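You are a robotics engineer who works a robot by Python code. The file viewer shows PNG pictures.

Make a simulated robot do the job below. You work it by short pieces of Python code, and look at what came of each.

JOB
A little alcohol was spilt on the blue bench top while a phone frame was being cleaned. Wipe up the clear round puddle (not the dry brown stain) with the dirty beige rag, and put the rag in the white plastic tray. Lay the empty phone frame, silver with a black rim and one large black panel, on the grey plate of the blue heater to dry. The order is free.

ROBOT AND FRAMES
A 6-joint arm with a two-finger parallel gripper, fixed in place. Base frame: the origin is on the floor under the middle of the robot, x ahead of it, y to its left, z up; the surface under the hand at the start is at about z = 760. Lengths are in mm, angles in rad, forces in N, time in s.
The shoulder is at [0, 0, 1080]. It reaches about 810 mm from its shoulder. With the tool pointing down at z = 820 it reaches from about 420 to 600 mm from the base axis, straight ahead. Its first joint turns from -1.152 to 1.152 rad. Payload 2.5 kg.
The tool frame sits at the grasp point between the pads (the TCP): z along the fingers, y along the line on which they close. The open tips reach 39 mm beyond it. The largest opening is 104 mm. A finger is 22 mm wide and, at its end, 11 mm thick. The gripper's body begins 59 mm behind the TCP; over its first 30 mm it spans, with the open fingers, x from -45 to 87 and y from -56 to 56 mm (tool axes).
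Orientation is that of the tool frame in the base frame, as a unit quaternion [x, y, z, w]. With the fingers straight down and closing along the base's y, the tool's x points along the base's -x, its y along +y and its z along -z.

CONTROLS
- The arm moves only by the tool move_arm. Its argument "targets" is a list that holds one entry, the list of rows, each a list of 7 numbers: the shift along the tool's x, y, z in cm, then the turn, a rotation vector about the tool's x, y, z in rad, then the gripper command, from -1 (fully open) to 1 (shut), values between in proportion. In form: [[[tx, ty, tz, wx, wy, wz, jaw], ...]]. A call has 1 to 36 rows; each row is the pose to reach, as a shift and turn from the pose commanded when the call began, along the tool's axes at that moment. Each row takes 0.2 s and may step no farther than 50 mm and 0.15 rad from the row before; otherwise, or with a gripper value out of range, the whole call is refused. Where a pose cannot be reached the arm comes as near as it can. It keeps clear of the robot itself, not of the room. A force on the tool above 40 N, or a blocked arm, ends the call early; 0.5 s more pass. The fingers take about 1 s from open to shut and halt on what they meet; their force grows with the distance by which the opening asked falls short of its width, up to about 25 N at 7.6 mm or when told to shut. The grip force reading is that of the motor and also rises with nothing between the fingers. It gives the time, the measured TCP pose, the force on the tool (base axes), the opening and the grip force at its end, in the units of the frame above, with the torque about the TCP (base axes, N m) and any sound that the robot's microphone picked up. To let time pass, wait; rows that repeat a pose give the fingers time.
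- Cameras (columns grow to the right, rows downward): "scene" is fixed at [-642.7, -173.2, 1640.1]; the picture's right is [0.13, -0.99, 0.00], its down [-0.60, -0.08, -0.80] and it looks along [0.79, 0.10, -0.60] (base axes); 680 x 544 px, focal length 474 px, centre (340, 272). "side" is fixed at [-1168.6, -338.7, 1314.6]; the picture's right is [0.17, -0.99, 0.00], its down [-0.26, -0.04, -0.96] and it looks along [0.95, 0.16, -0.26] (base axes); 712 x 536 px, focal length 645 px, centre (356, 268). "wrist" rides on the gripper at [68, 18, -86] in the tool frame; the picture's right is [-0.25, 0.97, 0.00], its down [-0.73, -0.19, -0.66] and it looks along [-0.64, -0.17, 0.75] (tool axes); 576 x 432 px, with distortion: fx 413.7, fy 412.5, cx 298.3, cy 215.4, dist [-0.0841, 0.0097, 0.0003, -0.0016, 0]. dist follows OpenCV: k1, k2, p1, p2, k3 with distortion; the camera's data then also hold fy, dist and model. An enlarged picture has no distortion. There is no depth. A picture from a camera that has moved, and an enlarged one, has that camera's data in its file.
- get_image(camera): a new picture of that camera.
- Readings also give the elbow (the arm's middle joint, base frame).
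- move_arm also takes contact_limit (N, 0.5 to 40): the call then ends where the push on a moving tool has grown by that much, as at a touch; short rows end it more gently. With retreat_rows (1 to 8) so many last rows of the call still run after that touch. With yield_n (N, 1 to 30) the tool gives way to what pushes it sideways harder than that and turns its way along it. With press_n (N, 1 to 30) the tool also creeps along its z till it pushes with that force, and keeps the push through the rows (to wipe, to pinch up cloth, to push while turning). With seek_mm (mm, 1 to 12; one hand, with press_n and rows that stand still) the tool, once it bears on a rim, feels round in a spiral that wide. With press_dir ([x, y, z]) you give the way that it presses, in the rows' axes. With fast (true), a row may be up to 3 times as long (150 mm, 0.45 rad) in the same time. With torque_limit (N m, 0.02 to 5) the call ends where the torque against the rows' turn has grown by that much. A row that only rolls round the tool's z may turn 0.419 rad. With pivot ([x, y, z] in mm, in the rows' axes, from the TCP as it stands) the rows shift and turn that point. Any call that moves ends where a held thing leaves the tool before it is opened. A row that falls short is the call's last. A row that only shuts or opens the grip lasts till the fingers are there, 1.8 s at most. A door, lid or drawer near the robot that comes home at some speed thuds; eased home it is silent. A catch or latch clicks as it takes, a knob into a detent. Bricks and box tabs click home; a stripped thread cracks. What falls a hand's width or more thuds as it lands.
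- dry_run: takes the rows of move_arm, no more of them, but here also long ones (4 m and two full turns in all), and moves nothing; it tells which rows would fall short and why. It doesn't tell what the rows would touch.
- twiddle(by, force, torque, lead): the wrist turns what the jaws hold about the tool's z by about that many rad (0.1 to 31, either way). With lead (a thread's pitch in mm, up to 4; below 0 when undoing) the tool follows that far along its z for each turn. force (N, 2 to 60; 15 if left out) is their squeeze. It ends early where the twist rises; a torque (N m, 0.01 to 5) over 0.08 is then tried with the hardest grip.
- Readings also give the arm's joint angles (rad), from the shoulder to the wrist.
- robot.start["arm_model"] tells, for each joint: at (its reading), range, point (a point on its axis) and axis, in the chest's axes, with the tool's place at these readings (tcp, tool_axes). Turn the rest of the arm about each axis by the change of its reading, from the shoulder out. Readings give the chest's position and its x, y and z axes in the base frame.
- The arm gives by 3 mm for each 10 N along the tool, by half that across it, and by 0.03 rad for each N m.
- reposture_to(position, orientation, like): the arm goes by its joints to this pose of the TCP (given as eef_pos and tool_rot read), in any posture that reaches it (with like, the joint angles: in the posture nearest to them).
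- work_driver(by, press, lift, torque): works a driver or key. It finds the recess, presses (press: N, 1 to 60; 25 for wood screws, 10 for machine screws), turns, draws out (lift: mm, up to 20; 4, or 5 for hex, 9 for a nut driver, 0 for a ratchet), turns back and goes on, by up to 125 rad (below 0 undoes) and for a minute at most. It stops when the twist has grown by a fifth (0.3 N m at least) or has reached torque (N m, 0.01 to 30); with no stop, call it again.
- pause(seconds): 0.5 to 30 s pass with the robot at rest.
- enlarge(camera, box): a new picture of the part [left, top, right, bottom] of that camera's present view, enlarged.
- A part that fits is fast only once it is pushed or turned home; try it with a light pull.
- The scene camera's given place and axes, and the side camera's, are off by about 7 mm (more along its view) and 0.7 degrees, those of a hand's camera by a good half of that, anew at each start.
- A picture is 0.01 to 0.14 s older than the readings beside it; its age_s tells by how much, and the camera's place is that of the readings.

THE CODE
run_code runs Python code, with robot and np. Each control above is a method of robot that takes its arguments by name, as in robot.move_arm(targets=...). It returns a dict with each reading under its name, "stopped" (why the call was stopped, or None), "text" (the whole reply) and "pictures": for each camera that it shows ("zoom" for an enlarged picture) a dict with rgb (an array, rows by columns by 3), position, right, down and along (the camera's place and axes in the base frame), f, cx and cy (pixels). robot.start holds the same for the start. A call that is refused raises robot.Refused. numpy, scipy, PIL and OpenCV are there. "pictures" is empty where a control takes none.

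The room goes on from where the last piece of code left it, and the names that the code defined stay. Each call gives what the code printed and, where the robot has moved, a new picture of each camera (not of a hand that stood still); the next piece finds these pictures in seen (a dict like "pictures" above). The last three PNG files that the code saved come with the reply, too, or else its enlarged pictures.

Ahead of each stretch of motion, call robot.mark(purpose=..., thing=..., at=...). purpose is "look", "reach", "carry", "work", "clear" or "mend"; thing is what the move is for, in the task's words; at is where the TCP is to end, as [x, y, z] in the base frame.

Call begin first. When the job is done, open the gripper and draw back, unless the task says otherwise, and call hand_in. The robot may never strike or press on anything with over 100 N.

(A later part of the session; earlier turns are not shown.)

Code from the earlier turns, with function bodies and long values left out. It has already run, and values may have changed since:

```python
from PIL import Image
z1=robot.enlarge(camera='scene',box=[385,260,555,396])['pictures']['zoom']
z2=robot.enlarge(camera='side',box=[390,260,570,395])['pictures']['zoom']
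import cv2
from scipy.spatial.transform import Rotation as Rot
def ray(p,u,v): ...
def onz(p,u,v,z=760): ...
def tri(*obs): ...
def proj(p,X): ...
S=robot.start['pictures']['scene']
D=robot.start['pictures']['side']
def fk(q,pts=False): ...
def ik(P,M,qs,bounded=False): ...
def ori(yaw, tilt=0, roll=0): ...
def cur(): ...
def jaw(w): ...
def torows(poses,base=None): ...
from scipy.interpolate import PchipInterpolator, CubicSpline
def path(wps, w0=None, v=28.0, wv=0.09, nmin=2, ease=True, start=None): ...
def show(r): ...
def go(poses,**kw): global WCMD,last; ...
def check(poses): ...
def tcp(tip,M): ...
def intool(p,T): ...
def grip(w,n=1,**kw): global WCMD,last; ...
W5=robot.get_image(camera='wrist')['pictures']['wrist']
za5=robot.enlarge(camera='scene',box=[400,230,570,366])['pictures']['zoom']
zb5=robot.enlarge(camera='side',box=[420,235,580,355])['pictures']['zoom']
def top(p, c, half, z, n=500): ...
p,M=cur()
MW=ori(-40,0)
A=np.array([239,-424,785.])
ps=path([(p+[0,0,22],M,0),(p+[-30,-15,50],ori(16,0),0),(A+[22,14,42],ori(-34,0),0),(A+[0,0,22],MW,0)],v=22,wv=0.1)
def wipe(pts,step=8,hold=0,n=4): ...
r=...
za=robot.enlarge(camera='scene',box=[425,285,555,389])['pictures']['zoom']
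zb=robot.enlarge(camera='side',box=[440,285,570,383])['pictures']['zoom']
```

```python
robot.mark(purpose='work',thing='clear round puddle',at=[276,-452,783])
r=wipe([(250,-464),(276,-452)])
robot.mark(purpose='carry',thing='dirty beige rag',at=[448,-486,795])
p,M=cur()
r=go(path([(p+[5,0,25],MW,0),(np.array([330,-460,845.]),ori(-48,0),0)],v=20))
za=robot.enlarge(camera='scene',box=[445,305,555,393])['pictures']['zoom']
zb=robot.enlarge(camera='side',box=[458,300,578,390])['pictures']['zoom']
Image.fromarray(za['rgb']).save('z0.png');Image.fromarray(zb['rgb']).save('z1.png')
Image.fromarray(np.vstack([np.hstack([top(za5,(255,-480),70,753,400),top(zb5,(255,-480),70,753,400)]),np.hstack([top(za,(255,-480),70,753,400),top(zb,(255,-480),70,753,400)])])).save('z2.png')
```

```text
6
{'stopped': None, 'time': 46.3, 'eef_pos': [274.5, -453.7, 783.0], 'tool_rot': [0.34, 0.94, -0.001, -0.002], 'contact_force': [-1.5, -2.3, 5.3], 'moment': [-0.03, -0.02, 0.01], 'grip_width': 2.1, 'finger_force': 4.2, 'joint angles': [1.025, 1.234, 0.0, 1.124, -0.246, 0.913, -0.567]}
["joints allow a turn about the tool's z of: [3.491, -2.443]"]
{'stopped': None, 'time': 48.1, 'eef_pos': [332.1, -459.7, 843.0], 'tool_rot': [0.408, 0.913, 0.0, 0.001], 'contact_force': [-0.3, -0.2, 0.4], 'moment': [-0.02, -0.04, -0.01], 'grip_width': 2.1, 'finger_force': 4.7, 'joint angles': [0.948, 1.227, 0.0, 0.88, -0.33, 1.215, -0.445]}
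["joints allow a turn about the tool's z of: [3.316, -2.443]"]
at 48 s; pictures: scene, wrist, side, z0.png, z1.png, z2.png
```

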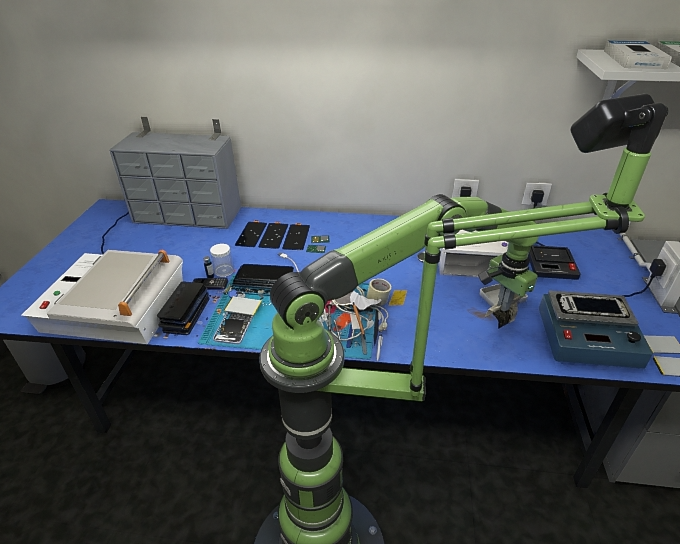

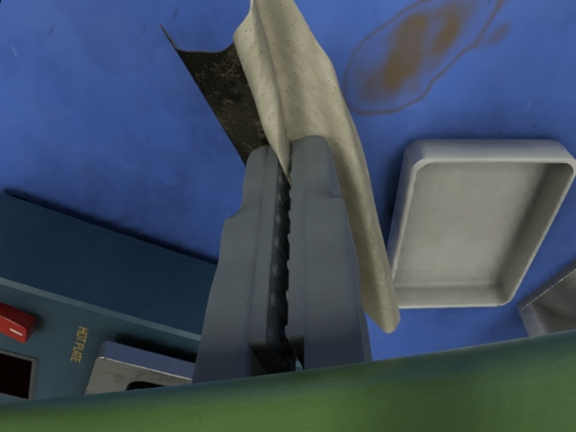

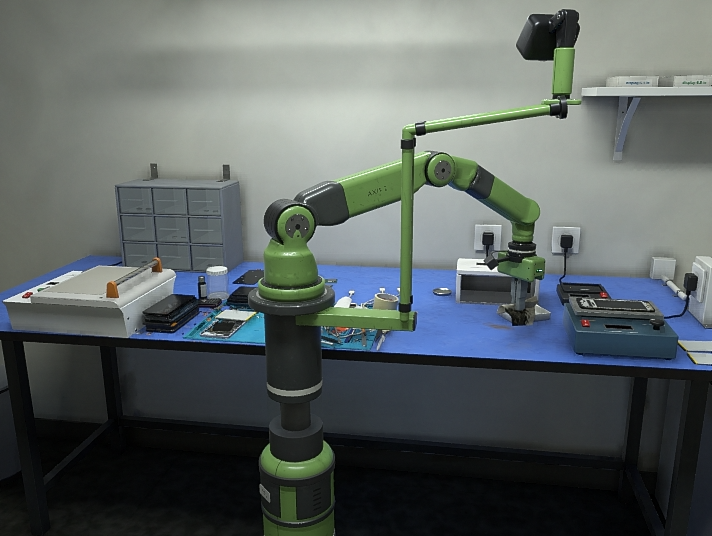

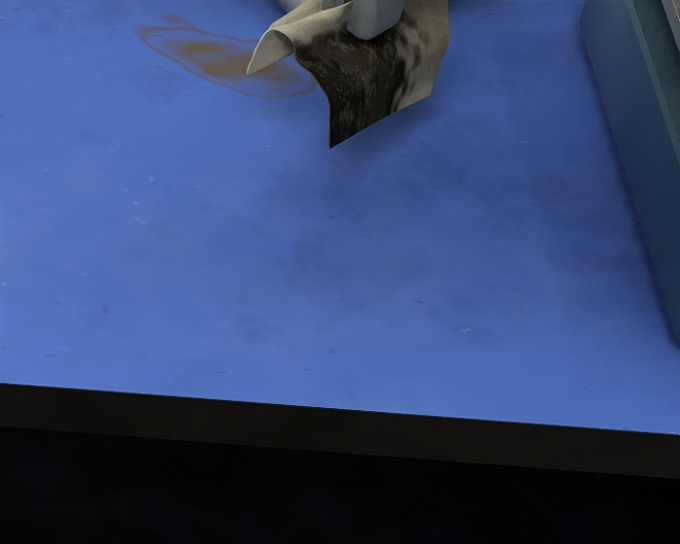

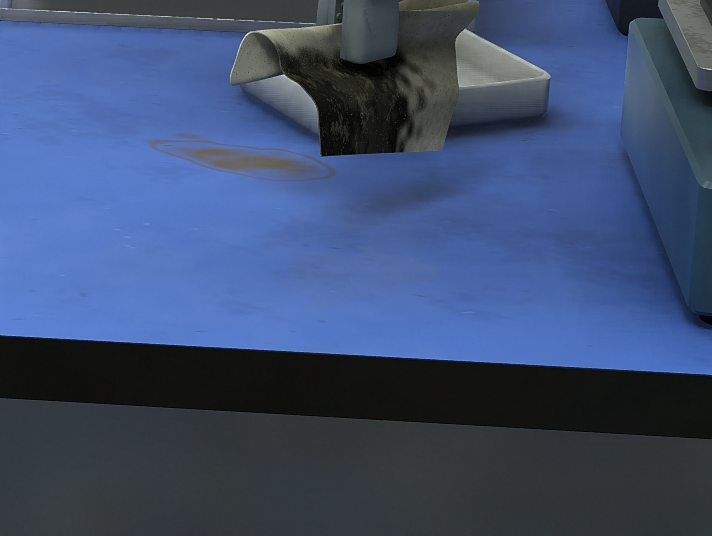

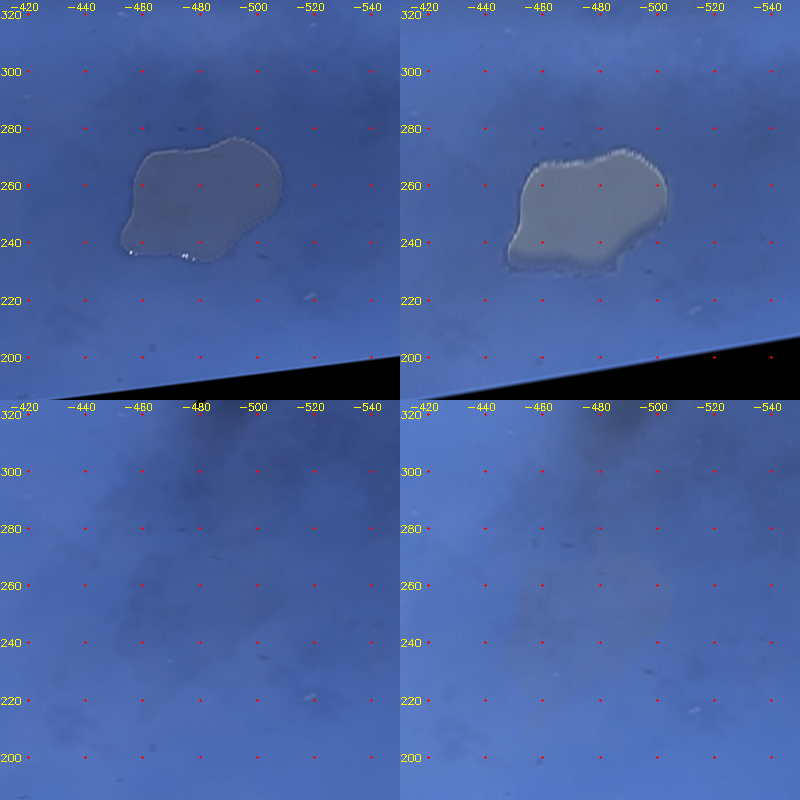

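```python
def avg(cam,box,n=6):
    zs=[robot.enlarge(camera=cam,box=box)['pictures']['zoom'] for _ in range(n)]
    z=dict(zs[0]);z['rgb']=np.mean([q['rgb'] for q in zs],0).astype('f4');return z
def ratio(z):
    f=cv2.GaussianBlur(z['rgb'].astype('f4'),(0,0),1.2);q=f[...,0]/(f[...,2]+1)
    u,v=proj(z,[215,-440,753]).astype(int);b=np.median(q[v-8:v+8,u-8:u+8])
    u,v=proj(z,[254,-478,753]).astype(int);c=np.median(q[v-5:v+5,u-20:u+20]);print('bench',b,'spot',c)
    o=dict(z);o['rgb']=np.repeat(np.clip((q-b)*1500+70,0,255).astype('u1')[...,None],3,2);return o
a1=avg('scene',[445,305,555,393]);b1=avg('side',[458,300,578,390])
Image.fromarray(np.vstack([np.hstack([top(ratio(z),(255,-480),80,753,400) for z in (z1,z2)]),np.hstack([top(ratio(z),(255,-480),80,753,400) for z in (a1,b1)])])).save('z2.png')
W9=robot.get_image(camera='wrist')['pictures']['wrist'];T9=cur()
```

```text
bench 0.4483335 spot 0.5262163
bench 0.45853153 spot 0.6529397
bench 0.4425351 spot 0.42767933
bench 0.45118722 spot 0.4889371
at 48 s; pictures: z2.png
```

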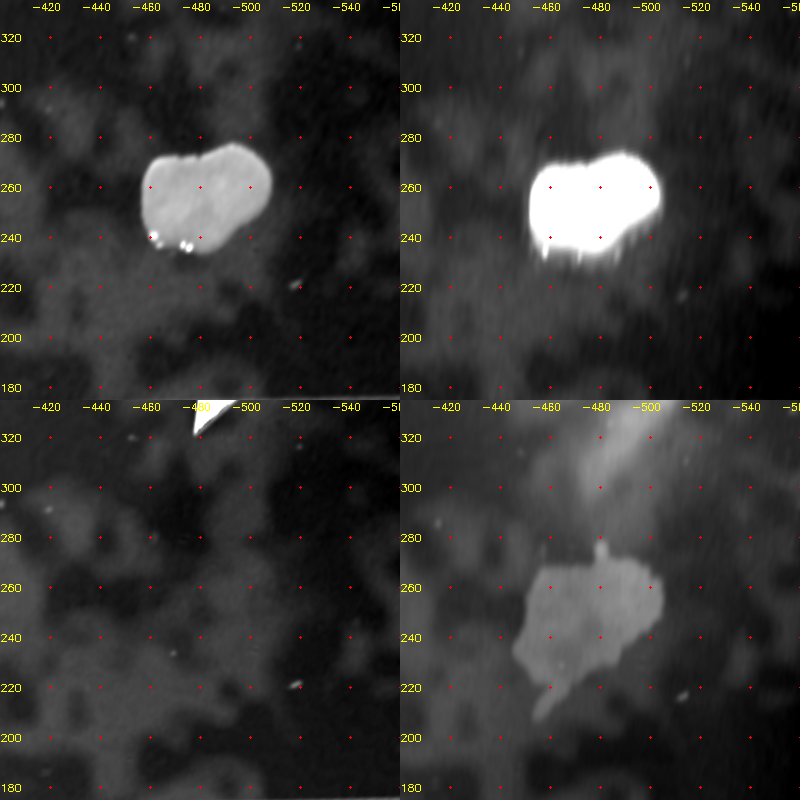

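```python
def contrast(z):
    f=z['rgb'].astype('f4');q=f[...,0]/(f[...,2]+1)
    def m(P):
        o=[]
        for x,y in P:
            u,v=proj(z,[x,y,753]).round().astype(int);o.append(q[v-3:v+4,u-6:u+7].mean())
        return np.mean(o)
    return m([(254,-478),(250,-465),(255,-492),(240,-470)])-m([(255,-435),(250,-520),(215,-495),(225,-435)])
print(contrast(z2),contrast(b1))
last=robot.pause(seconds=5);show(last)
a2=avg('scene',[445,305,555,393]);b2=avg('side',[458,300,578,390])
print(contrast(b2))
Image.fromarray(np.hstack([top(ratio(z),(255,-480),80,753,400) for z in (b1,b2)])).save('z2.png')
```

```text
0.19617268 0.046415657
{'stopped': None, 'time': 53.1, 'eef_pos': [331.9, -459.8, 843.2], 'tool_rot': [0.407, 0.914, 0.001, 0.003], 'contact_force': [0.5, -0.1, -0.7], 'moment': [-0.01, 0.05, 0.0], 'grip_width': 2.1, 'finger_force': 4.6, 'joint angles': [0.948, 1.225, 0.0, 0.881, -0.328, 1.211, -0.445]}
['mean force: [0.07, 0.09, -0.03]']
0.03070715
bench 0.45118722 spot 0.4889371
bench 0.4509615 spot 0.47360918
at 53 s; pictures: scene, wrist, side, z2.png
```

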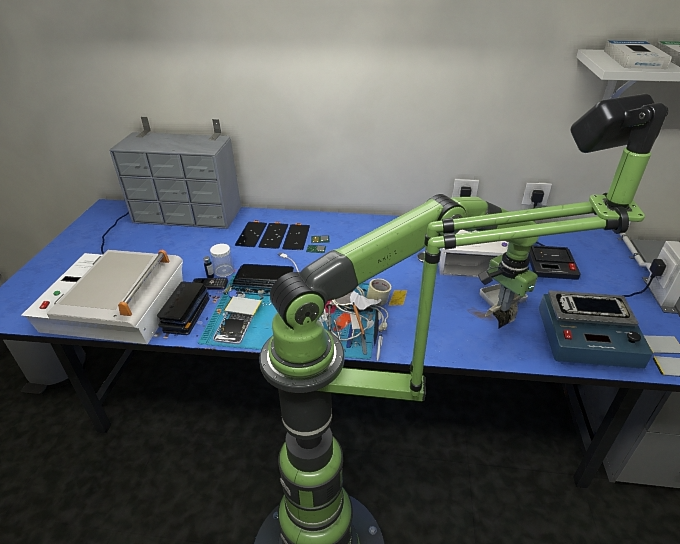

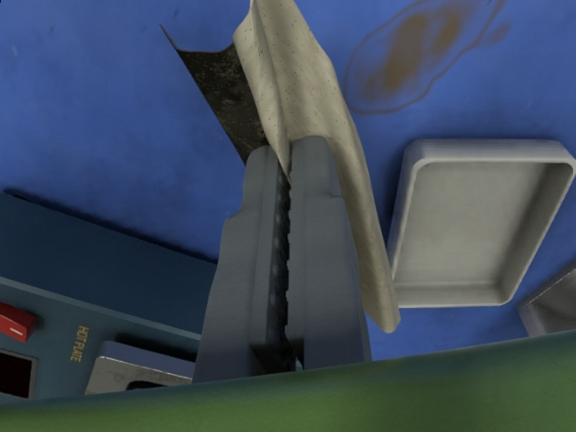

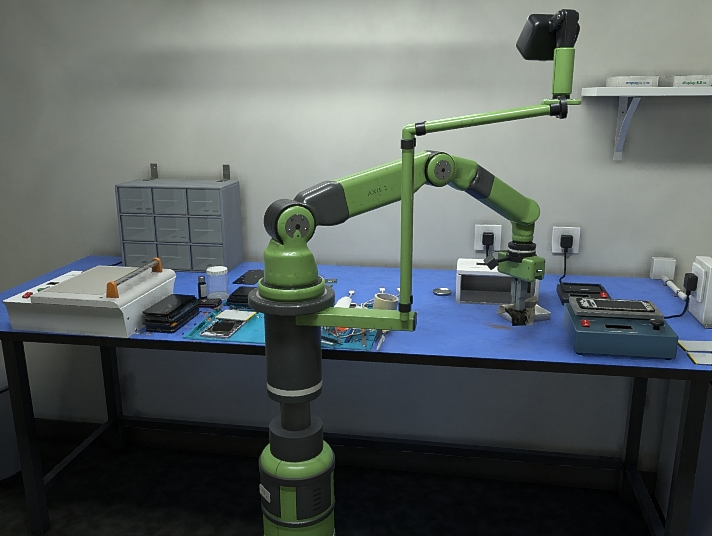

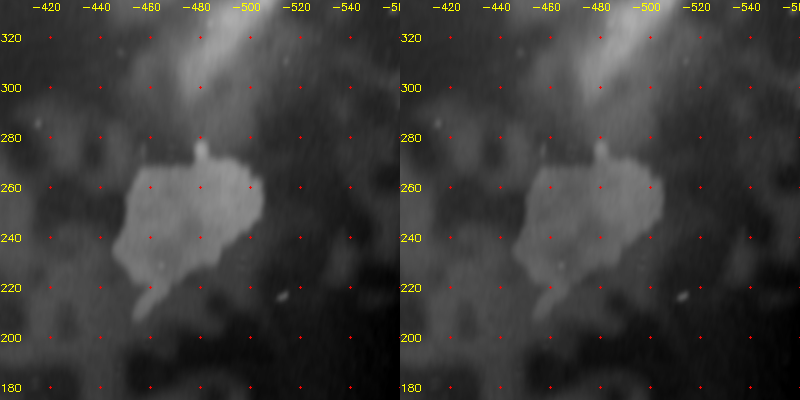

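```python
W9=robot.get_image(camera='wrist')['pictures']['wrist'];T9=cur()
za9=robot.enlarge(camera='scene',box=[455,265,555,345])['pictures']['zoom']
zb9=robot.enlarge(camera='side',box=[470,275,580,357])['pictures']['zoom']
Image.fromarray(za9['rgb']).save('z0.png');Image.fromarray(zb9['rgb']).save('z1.png')
Image.fromarray(np.hstack([top(W5,(450,-487),80,774),top(W9,(450,-487),80,774)])).save('z2.png')
print(tri((W5,163,95),(W9,413,160)),tri((W5,18,72),(W9,507,304)))
```

```text
(array([ 408.9, -478. ,  743.1]), [2.7, 2.7]) (array([ 505.5, -515.4,  779.5]), [5.7, 5.7])
at 53 s; pictures: z0.png, z1.png, z2.png
```

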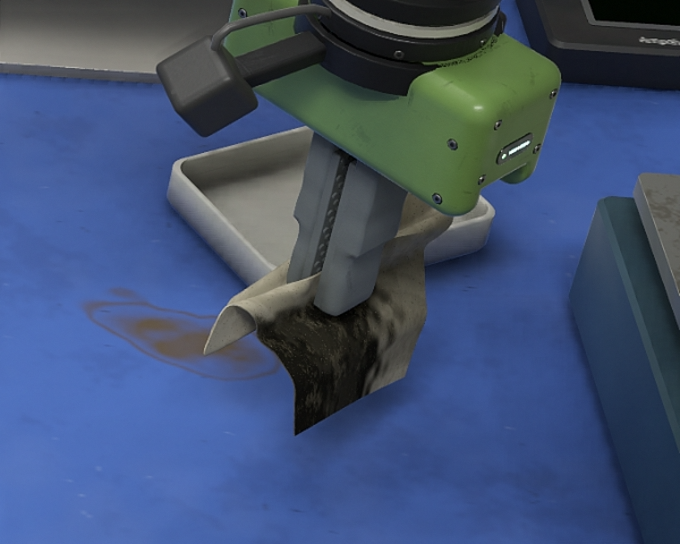

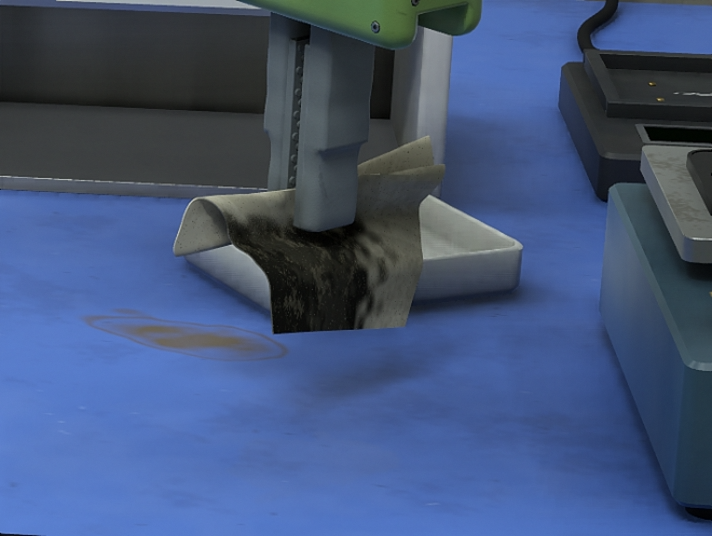

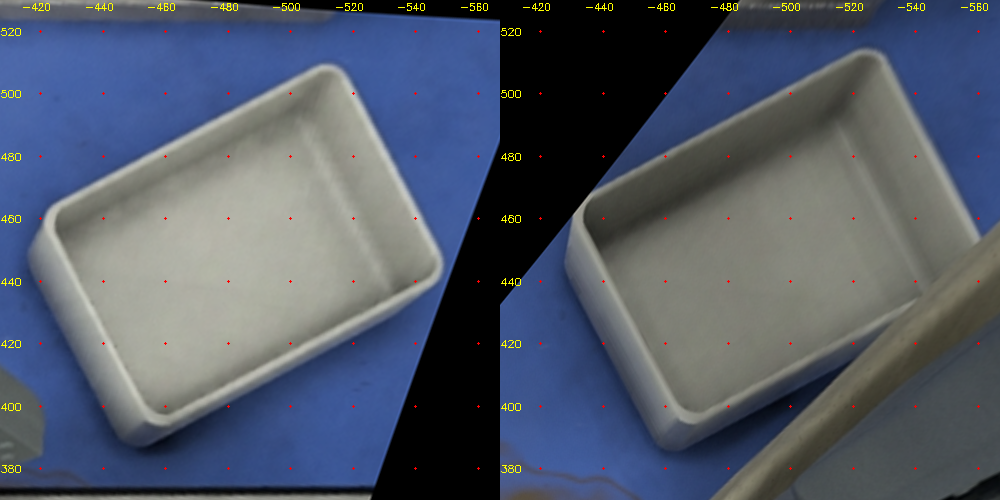

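```python
OFF=np.array([-4,17.5,4.])
RP={}
for k,(a,b) in {'near tip':((204,354),(175,254)),'ridge near':((238,306),(200,197)),'flap near':((295,435),(274,334)),'flap far':((405,377),(405,326)),'valley far':((425,243),(419,205)),'finger corner':((336,317),(316,233))}.items():
    X_,e=tri((za9,*a),(zb9,*b));RP[k]=T9[1].T@(X_+OFF-T9[0]);print(k,X_+OFF,RP[k],e)
zs=dict(zb9);zs['position']=zb9['position']+OFF+[0,-2.5,0]
X_,e=tri((zs,429,136),(W9,388,332));RP['far corner']=T9[1].T@(X_-T9[0]);print(X_,RP['far corner'],e)
TC=np.array([451.5,-490.5,757]);RT=Rot.from_euler('z',-62,degrees=True).as_matrix()
for yaw,tilt,u,v in((-62,-24,10,2),(-72,-26,9,6),(-76,-28,7,5)):
    M=ori(yaw,tilt);tip=TC+RT@[u,v,22];P=tip-25*M[:,2]
    print(yaw,tilt,P,{k:(RT.T@(P+M@x-TC)).round().tolist() for k,x in RP.items()})
    for dz in (0,45): print(ik(P+[0,0,dz],M,last['joint angles']))
    print(robot.dry_run(targets=[torows([(P+[0,0,45],M,0),(P,M,0),(P-[0,0,15],M,0)])])['text'])
```

```text
near tip [ 294.3 -411.1  815.2] [61.481  4.519 27.733] [2.1, 2.1]
ridge near [ 298.7 -419.6  836.2] [52.122  2.191  6.766] [2.8, 2.8]
flap near [ 278.1 -446.7  792.6] [ 45.966 -31.436  50.252] [2.3, 2.3]
flap far [ 330.7 -498.2  779.7] [-27.44  -26.854  63.515] [2.5, 2.5]
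valley far [ 372.9 -505.1  813.3] [-60.959   0.036  30.185] [2.8, 2.8]
finger corner [ 318.6 -462.5  818. ] [  7.009 -11.799  25.117] [2.2, 2.2]
[ 397.7 -511.   834.1] [-82.033  14.609   9.545] [2.6, 2.6]
-62 -24 [ 453.187 -489.412  801.839] {'near tip': [-45.0, 7.0, -6.0], 'ridge near': [-45.0, 4.0, 17.0], 'flap near': [-22.0, -29.0, -20.0], 'flap far': [51.0, -25.0, -2.0], 'valley far': [68.0, 2.0, 42.0], 'finger corner': [4.0, -10.0, 19.0], 'far corner': [79.0, 17.0, 69.0]}
(array([ 0.787,  1.467,  0.   ,  0.561, -0.4  ,  0.836,  0.189]), 2.4888994242484437e-13)
(array([ 0.787,  1.355,  0.   ,  0.642, -0.404,  0.873,  0.17 ]), 3.1369138316933987e-13)
every row is in reach
-72 -26 [ 457.636 -485.207  801.47 ] {'near tip': [-43.0, 20.0, -7.0], 'ridge near': [-45.0, 18.0, 16.0], 'flap near': [-26.0, -20.0, -21.0], 'flap far': [45.0, -28.0, -1.0], 'valley far': [65.0, -4.0, 44.0], 'finger corner': [1.0, -5.0, 19.0], 'far corner': [77.0, 9.0, 72.0]}
(array([ 0.748,  1.479,  0.   ,  0.547, -0.548,  0.86 ,  0.481]), 2.4442901599750893e-12)
(array([ 0.748,  1.364,  0.   ,  0.634, -0.548,  0.892,  0.46 ]), 8.304712061968227e-14)
every row is in reach
-76 -28 [ 456.362 -482.945  801.074] {'near tip': [-43.0, 22.0, -9.0], 'ridge near': [-45.0, 20.0, 14.0], 'flap near': [-28.0, -19.0, -22.0], 'flap far': [42.0, -31.0, 1.0], 'valley far': [62.0, -9.0, 46.0], 'finger corner': [-2.0, -5.0, 19.0], 'far corner': [74.0, 3.0, 74.0]}
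(array([ 0.731,  1.457,  0.   ,  0.613, -0.633,  0.816,  0.655]), 2.4222627781927113e-13)
(array([ 0.731,  1.345,  0.   ,  0.693, -0.628,  0.851,  0.626]), 2.192197398553803e-12)
every row is in reach
at 53 s; pictures: scene, wrist, side
```

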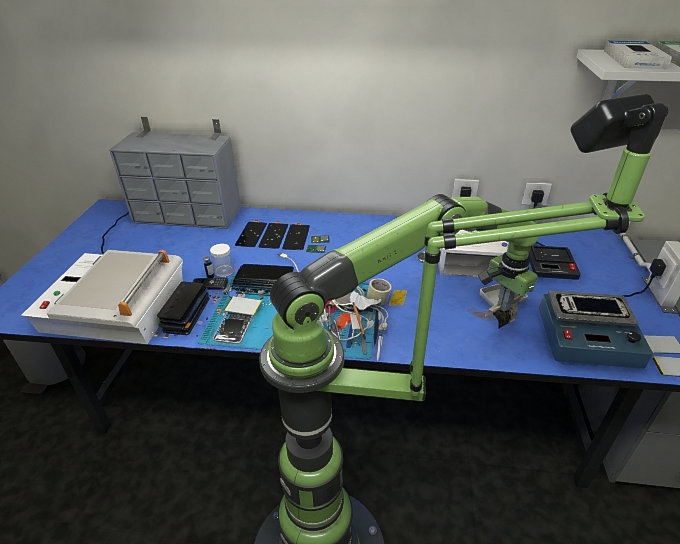

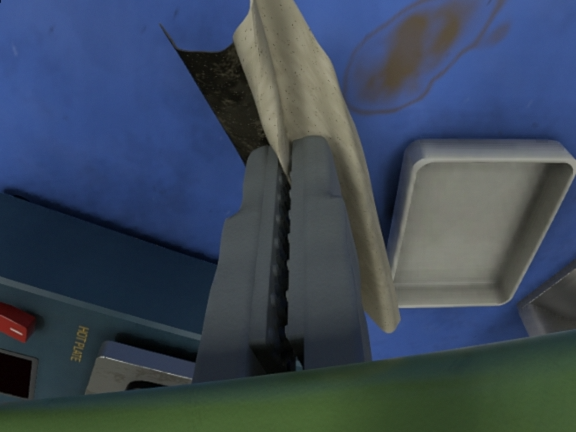

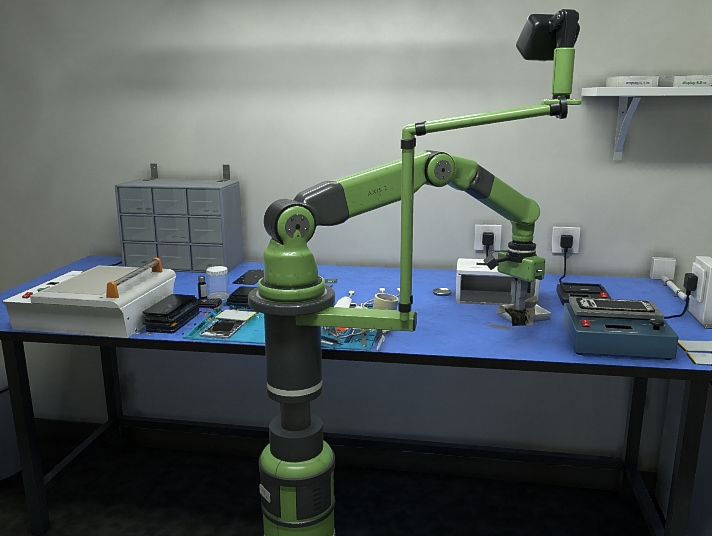

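```python
print('uv top',tri((za5,478,97),(zb5,535,172))[0]+OFF)
MT=ori(-70,-23,-6)
tipT=TC+RT@[8,7,22];PT=tipT-25*MT[:,2]
print(PT,{k:(RT.T@(PT+MT@x-TC)).round().tolist() for k,x in RP.items()})
print([(PT+MT@[x,76,-59]).round() for x in(-28,25)])
robot.mark(purpose='carry',thing='dirty beige rag',at=(PT-[0,0,8]).round().tolist())
p,M=cur()
ps=path([(PT+[-22,5,58],ori(-66,-20,-5),0),(PT+[0,0,44],MT,0)],v=18,wv=0.08)
if check(ps):
    r=go(ps)
    W10=robot.get_image(camera='wrist')['pictures']['wrist'];T10=cur()
    za10=robot.enlarge(camera='scene',box=[455,240,555,320])['pictures']['zoom']
    zb10=robot.enlarge(camera='side',box=[470,255,580,337])['pictures']['zoom']
    Image.fromarray(za10['rgb']).save('z0.png');Image.fromarray(zb10['rgb']).save('z1.png')
```

```text
uv top [ 543.2 -531.9  850. ]
[ 455.658 -486.042  801.887] {'near tip': [-47.0, 19.0, -4.0], 'ridge near': [-47.0, 15.0, 19.0], 'flap near': [-27.0, -17.0, -22.0], 'flap far': [46.0, -21.0, -5.0], 'valley far': [66.0, -1.0, 41.0], 'finger corner': [1.0, -4.0, 18.0], 'far corner': [78.0, 10.0, 70.0]}
[array([ 521., -462.,  874.]), array([ 504., -416.,  853.])]
[ 338. -461.  846.] [ 0.94  1.22  0.    0.87 -0.32  1.2  -0.42] 0.0 0.02
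[ 351. -464.  850.] [ 0.93  1.22  0.    0.86 -0.3   1.16 -0.37] 0.0 0.05
[ 367. -467.  855.] [ 0.91  1.22  0.    0.85 -0.28  1.11 -0.29] 0.0 0.08
[ 383. -470.  857.] [ 0.89  1.22  0.    0.84 -0.27  1.06 -0.21] 0.0 0.08
[ 398. -473.  859.] [ 0.87  1.23  0.    0.83 -0.26  1.   -0.12] 0.0 0.09
[ 413. -477.  860.] [ 0.86  1.24  0.    0.82 -0.25  0.94 -0.03] 0.0 0.09
[ 427. -480.  860.] [ 0.84  1.25  0.    0.8  -0.26  0.88  0.06] 0.0 0.1
[ 441. -483.  858.] [ 0.82  1.28  0.    0.76 -0.28  0.85  0.15] 0.0 0.09
[ 451. -485.  850.] [ 0.8   1.32  0.    0.7  -0.3   0.84  0.22] 0.0 0.06
[ 456. -486.  846.] [ 0.8   1.34  0.    0.67 -0.32  0.84  0.24] 0.0 0.03
every row is in reach
{'stopped': None, 'time': 55.5, 'eef_pos': [454.7, -484.9, 845.3], 'tool_rot': [0.552, 0.808, -0.074, 0.19], 'contact_force': [0.6, -0.4, -0.1], 'moment': [-0.03, 0.0, 0.03], 'grip_width': 2.1, 'finger_force': 4.6, 'joint angles': [0.796, 1.337, 0.0, 0.684, -0.326, 0.834, 0.251]}
["joints allow a turn about the tool's z of: [2.618, -3.142]"]
at 55 s; pictures: scene, wrist, side, z0.png, z1.png
```

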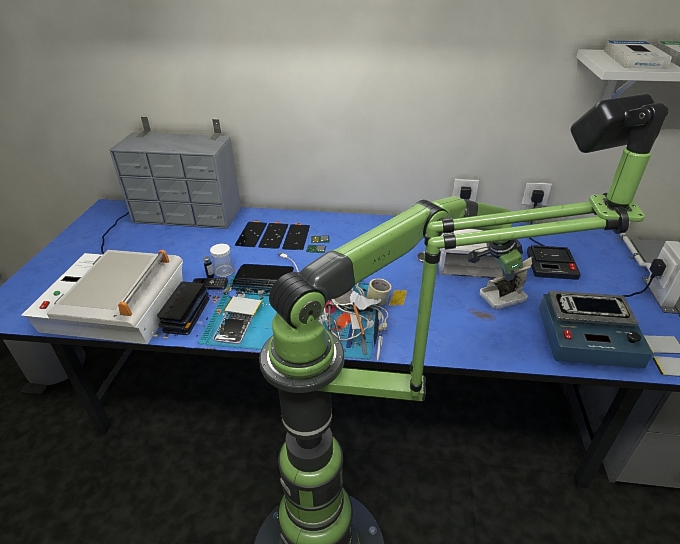

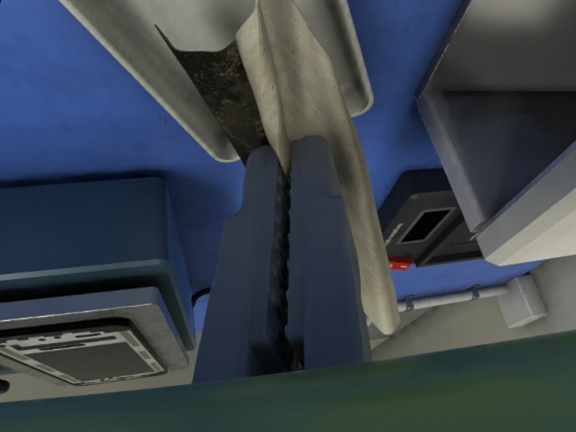

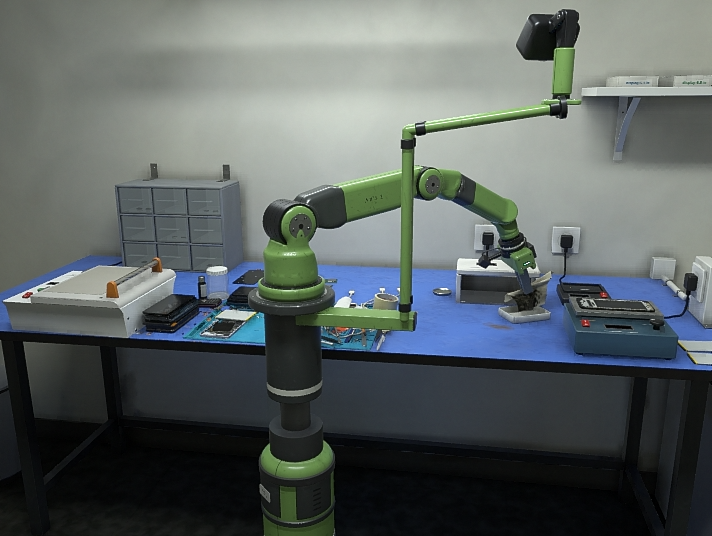

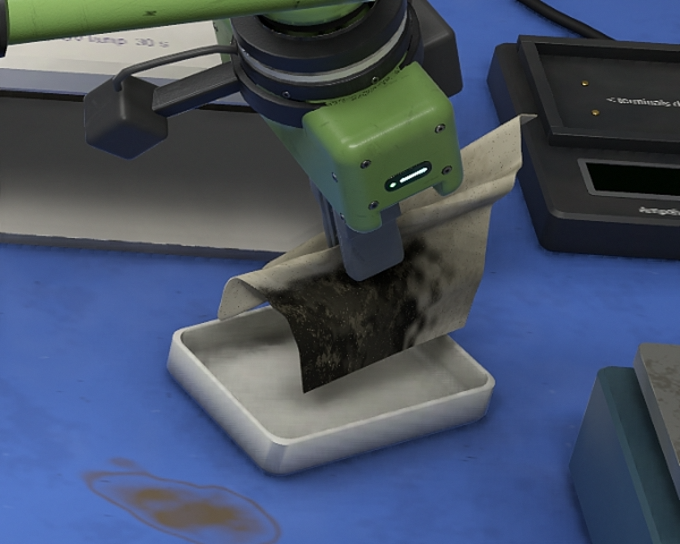

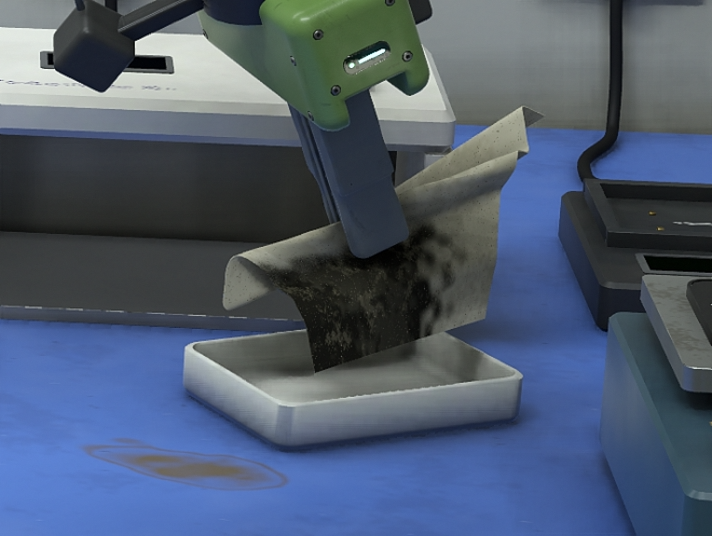

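```python
for k,(a,b) in {'near tip':((220,319),(226,308)),'ridge near':((232,278),(232,257)),'flap near':((304,393),(315,373)),'flap far':((465,325),(486,317)),'ridge2 far':((516,172),(518,152)),'far corner':((537,115),(544,117)),'tray L':((176,333),(186,346)),'tray N':((280,442),(286,405)),'tray R':((494,382),(522,375))}.items():
    X_,e=tri((za10,*a),(zb10,*b));print(k,RT.T@(X_+OFF-TC),e)
print([RT.T@(onz(W10,*uv,774)-TC) for uv in((60,0),(215,160),(373,102),(347,0))])
```

```text
near tip [-48.719  19.562  38.9  ] [2.3, 2.3]
ridge near [-47.137  20.193  59.8  ] [2.3, 2.3]
flap near [-29.784 -17.461  21.9  ] [2.5, 2.5]
flap far [ 45.559 -18.901  37.6  ] [2.5, 2.5]
ridge2 far [67.301 -1.015 98.8  ] [2.8, 2.8]
far corner [ 95.918  23.41  104.2  ] [2.8, 2.8]
tray L [-52.868  39.663  17.1  ] [2.9, 2.9]
tray N [-53.913 -36.004  17.7  ] [2.6, 2.6]
tray R [ 51.917 -36.552  18.5  ] [2.5, 2.5]
[array([-42.438, -46.256,  17.   ]), array([ 57.596, -47.254,  17.   ]), array([58.692, 35.572, 17.   ]), array([ 0.872, 36.643, 17.   ])]
at 55 s; pictures: none, as the robot has not moved
```

```python
p,M=cur()
tg=p+RT@[2,0,-52]
r=go(path([(tg,M,0)],v=8),contact_limit=3)
za11=robot.enlarge(camera='scene',box=[455,250,555,330])['pictures']['zoom']
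zb11=robot.enlarge(camera='side',box=[470,260,580,342])['pictures']['zoom']
Image.fromarray(za11['rgb']).save('z0.png');Image.fromarray(zb11['rgb']).save('z1.png')
```

```text
{'stopped': None, 'time': 58.2, 'eef_pos': [456.6, -486.5, 792.9], 'tool_rot': [0.552, 0.808, -0.074, 0.19], 'contact_force': [0.1, 0.5, 0.3], 'moment': [0.01, -0.03, -0.02], 'grip_width': 2.1, 'finger_force': 4.7, 'joint angles': [0.796, 1.492, 0.0, 0.538, -0.323, 0.824, 0.255]}
["joints allow a turn about the tool's z of: [2.618, -3.142]"]
at 58 s; pictures: scene, wrist, side, z0.png, z1.png
```

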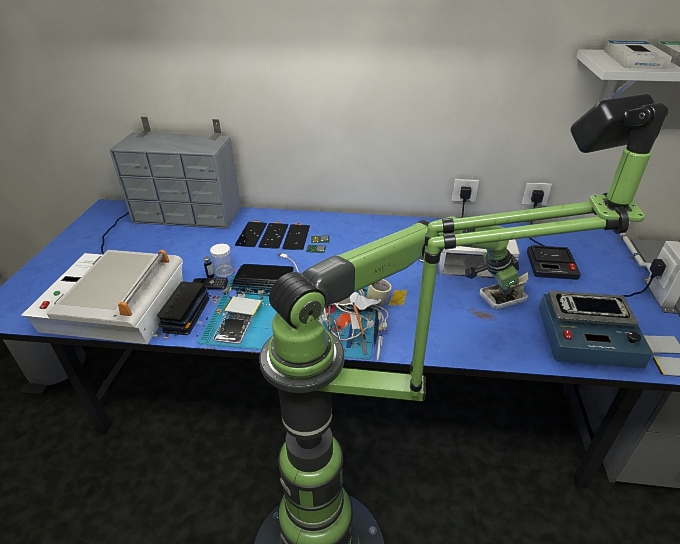

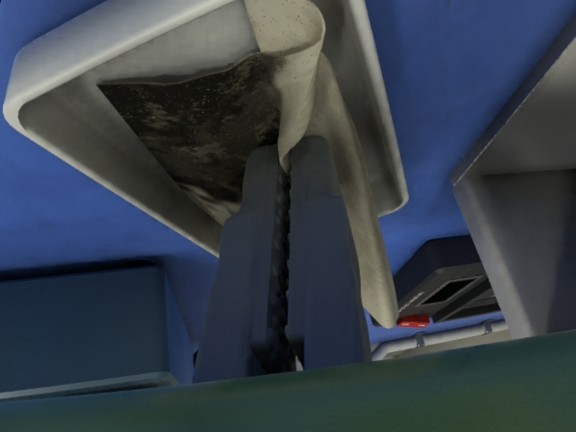

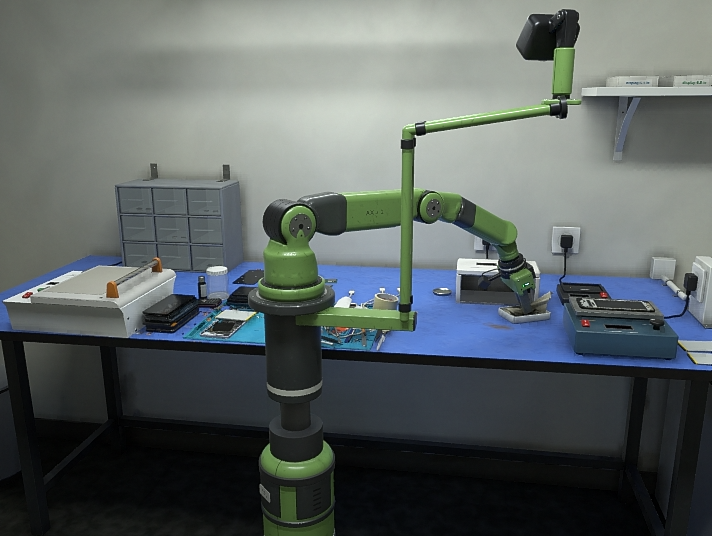

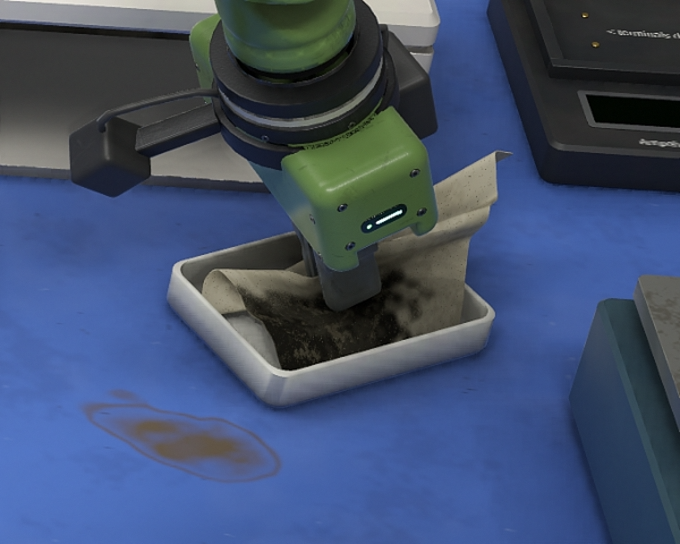

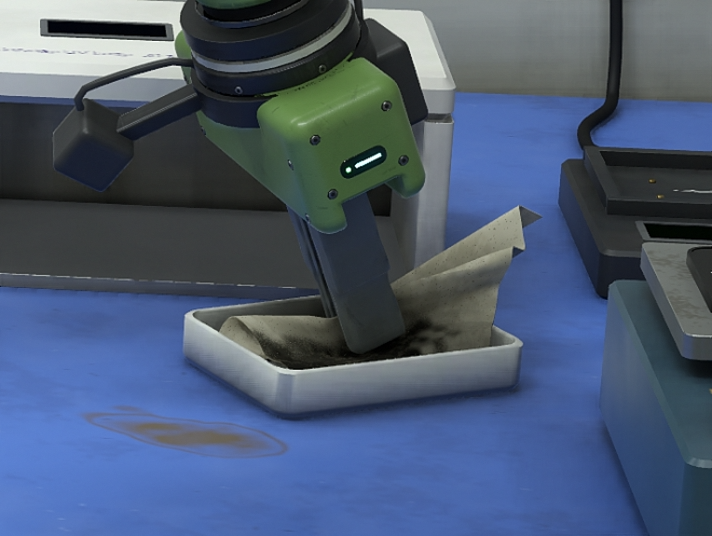

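```python
p,M=cur()
robot.mark(purpose='carry',thing='dirty beige rag',at=(p+RT@[-9,0,0]).round().tolist())
r=go([(p+RT@[-d,-d/9,0],M,0) for d in (3,6,9)])
p,M=cur()
END=p-70*M[:,2]+[-30,25,50]
robot.mark(purpose='clear',thing='dirty beige rag',at=END.round().tolist())
r=grip(28)
za11=robot.enlarge(camera='scene',box=[455,250,555,330])['pictures']['zoom']
zb11=robot.enlarge(camera='side',box=[470,260,580,342])['pictures']['zoom']
Image.fromarray(za11['rgb']).save('z0.png');Image.fromarray(zb11['rgb']).save('z1.png')
```

```text
{'stopped': None, 'time': 59.0, 'eef_pos': [451.0, -480.0, 793.2], 'tool_rot': [0.551, 0.809, -0.074, 0.191], 'contact_force': [0.0, -0.7, 1.0], 'moment': [-0.01, -0.01, -0.02], 'grip_width': 2.1, 'finger_force': 4.4, 'joint angles': [0.794, 1.428, 0.0, 0.689, -0.309, 0.723, 0.302]}
["joints allow a turn about the tool's z of: [2.618, -3.316]"]
{'stopped': None, 'time': 59.8, 'eef_pos': [450.6, -479.5, 794.8], 'tool_rot': [0.552, 0.808, -0.075, 0.191], 'contact_force': [0.3, -0.1, 3.8], 'moment': [0.0, 0.04, -0.01], 'grip_width': 26.7, 'finger_force': 0.0, 'joint angles': [0.792, 1.424, 0.0, 0.689, -0.311, 0.724, 0.302]}
['mean force: [0.25, 0.1, 1.47]', "joints allow a turn about the tool's z of: [2.618, -3.316]"]
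at 60 s; pictures: scene, wrist, side, z0.png, z1.png
```

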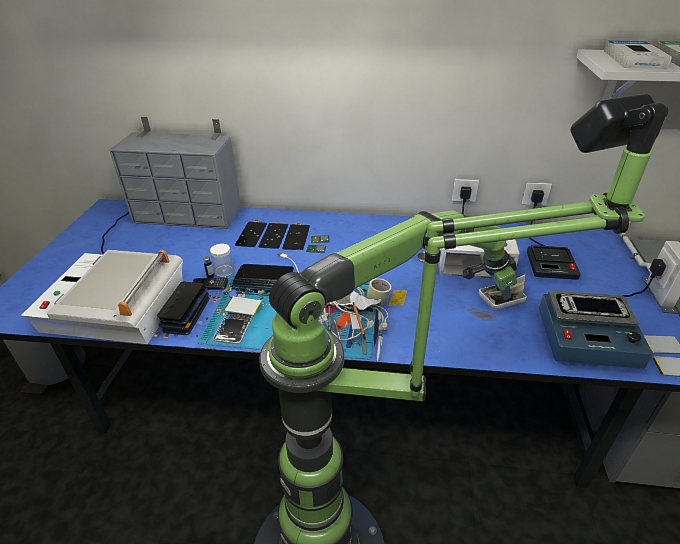

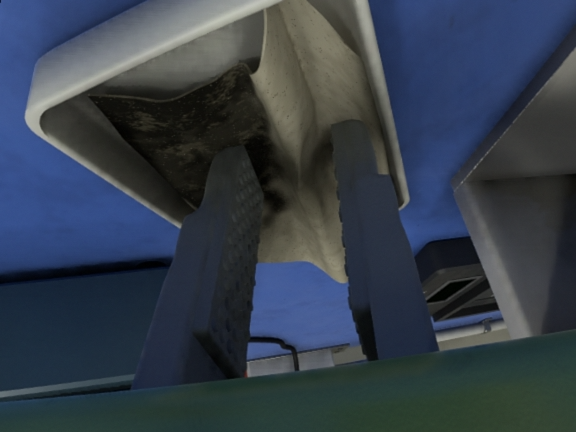

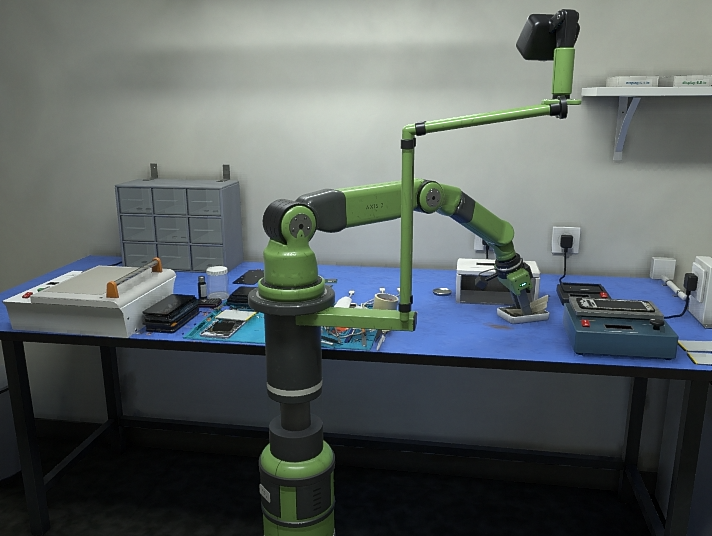

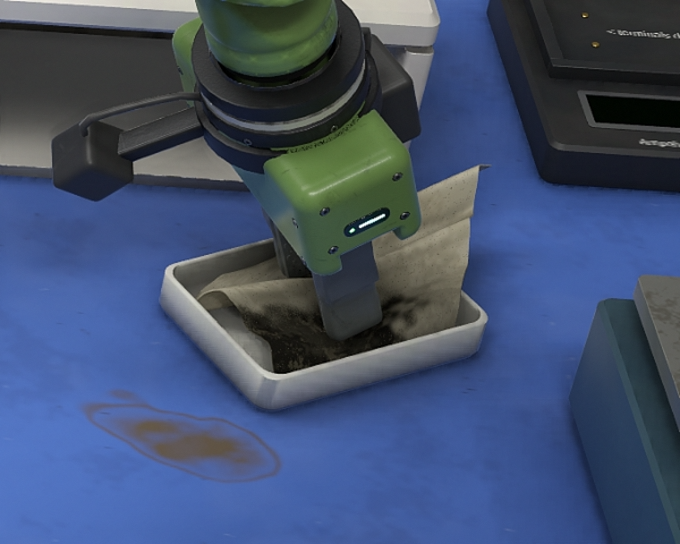

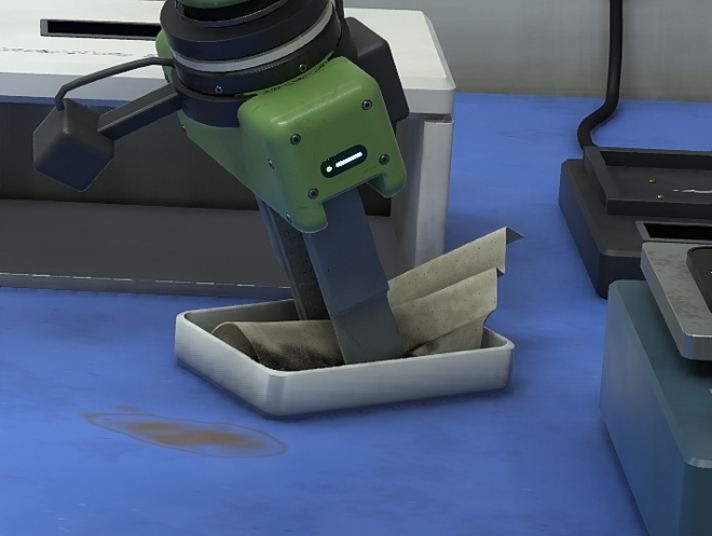

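```python
p,M=cur()
END=np.array([395,-410,925.])
robot.mark(purpose='clear',thing='dirty beige rag',at=END.tolist())
r=go(path([(p+[-2,3,22],M,28),(p+[-8,12,52],M,28),(END,M,104)],v=18))
za12=robot.enlarge(camera='scene',box=[455,255,555,335])['pictures']['zoom']
zb12=robot.enlarge(camera='side',box=[470,275,590,365])['pictures']['zoom']
zc12=robot.enlarge(camera='scene',box=[400,200,680,424])['pictures']['zoom']
Image.fromarray(za12['rgb']).save('z0.png');Image.fromarray(zb12['rgb']).save('z1.png');Image.fromarray(zc12['rgb']).save('z2.png')
print(contrast(avg('side',[458,300,578,390])))
```

```text
{'stopped': None, 'time': 62.6, 'eef_pos': [395.3, -409.9, 922.5], 'tool_rot': [0.552, 0.809, -0.072, 0.19], 'contact_force': [0.2, -0.5, -0.3], 'moment': [0.0, 0.0, 0.03], 'grip_width': 103.4, 'finger_force': 0.0, 'joint angles': [0.777, 0.859, 0.0, 1.443, -0.3, 0.511, 0.431]}
["joints allow a turn about the tool's z of: [2.443, -3.491]"]
0.018199354
at 63 s; pictures: scene, wrist, side, z0.png, z1.png, z2.png
```

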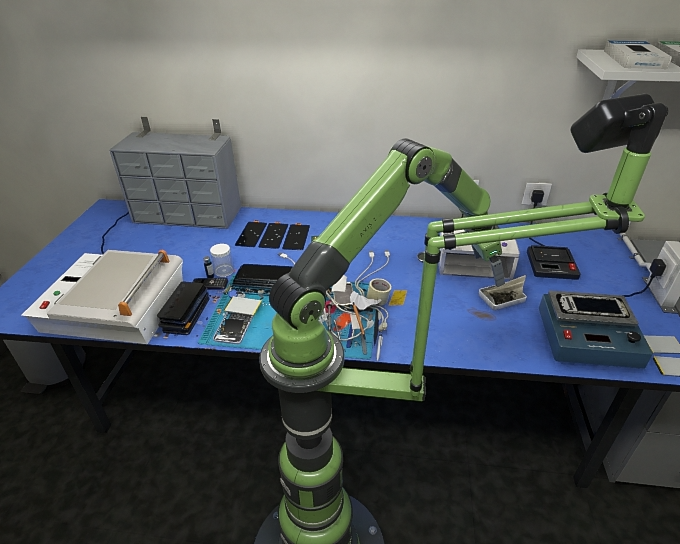

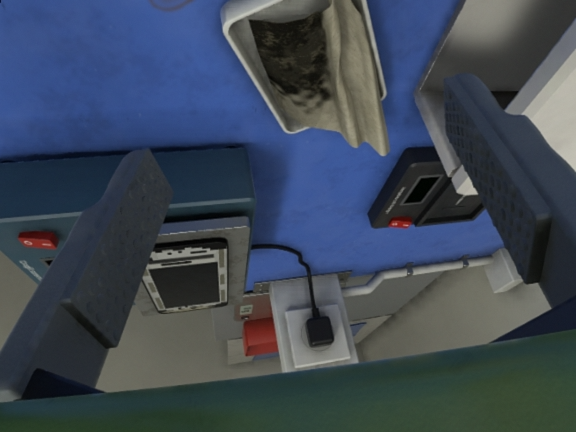

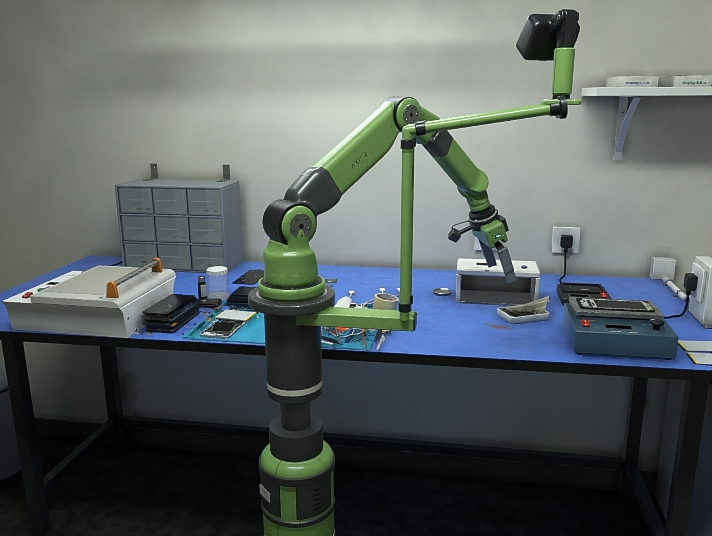

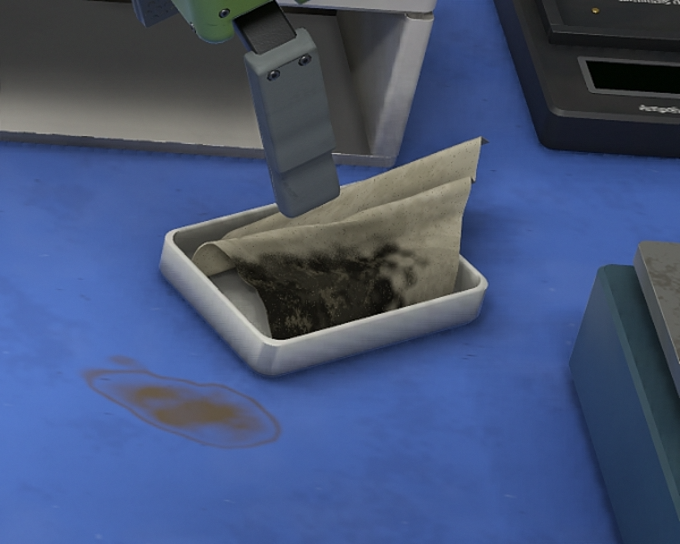

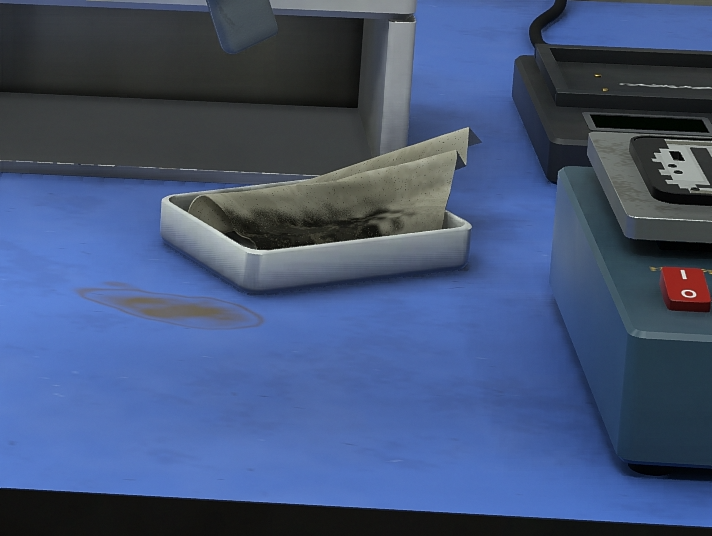

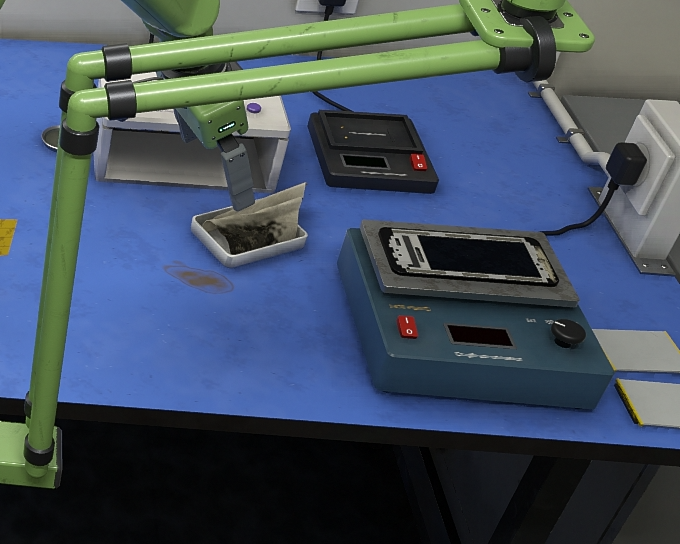

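```python
out=[]
for cam,P0 in(('scene',S),('side',D)):
    n=robot.get_image(camera=cam)['pictures'][cam]['rgb'].astype('f4');o=P0['rgb'].astype('f4')
    n*=np.median(o)/np.median(n)
    d=np.abs(cv2.GaussianBlur(n-o,(0,0),.8)).max(2)
    im=(n*.6);im[d>22]=[255,60,60];out.append(im[180:400,:680].clip(0,255).astype('u1'))
Image.fromarray(np.vstack(out)).resize((1360,880)).save('z0.png')
b3=avg('side',[458,300,578,390]);a3=avg('scene',[445,305,555,393])
Image.fromarray(np.hstack([top(ratio(z),(255,-470),90,753,400) for z in (a3,b3)])).save('z1.png')
```

```text
bench 0.4434945 spot 0.429075
bench 0.4588222 spot 0.46575472
at 63 s; pictures: z0.png, z1.png
```

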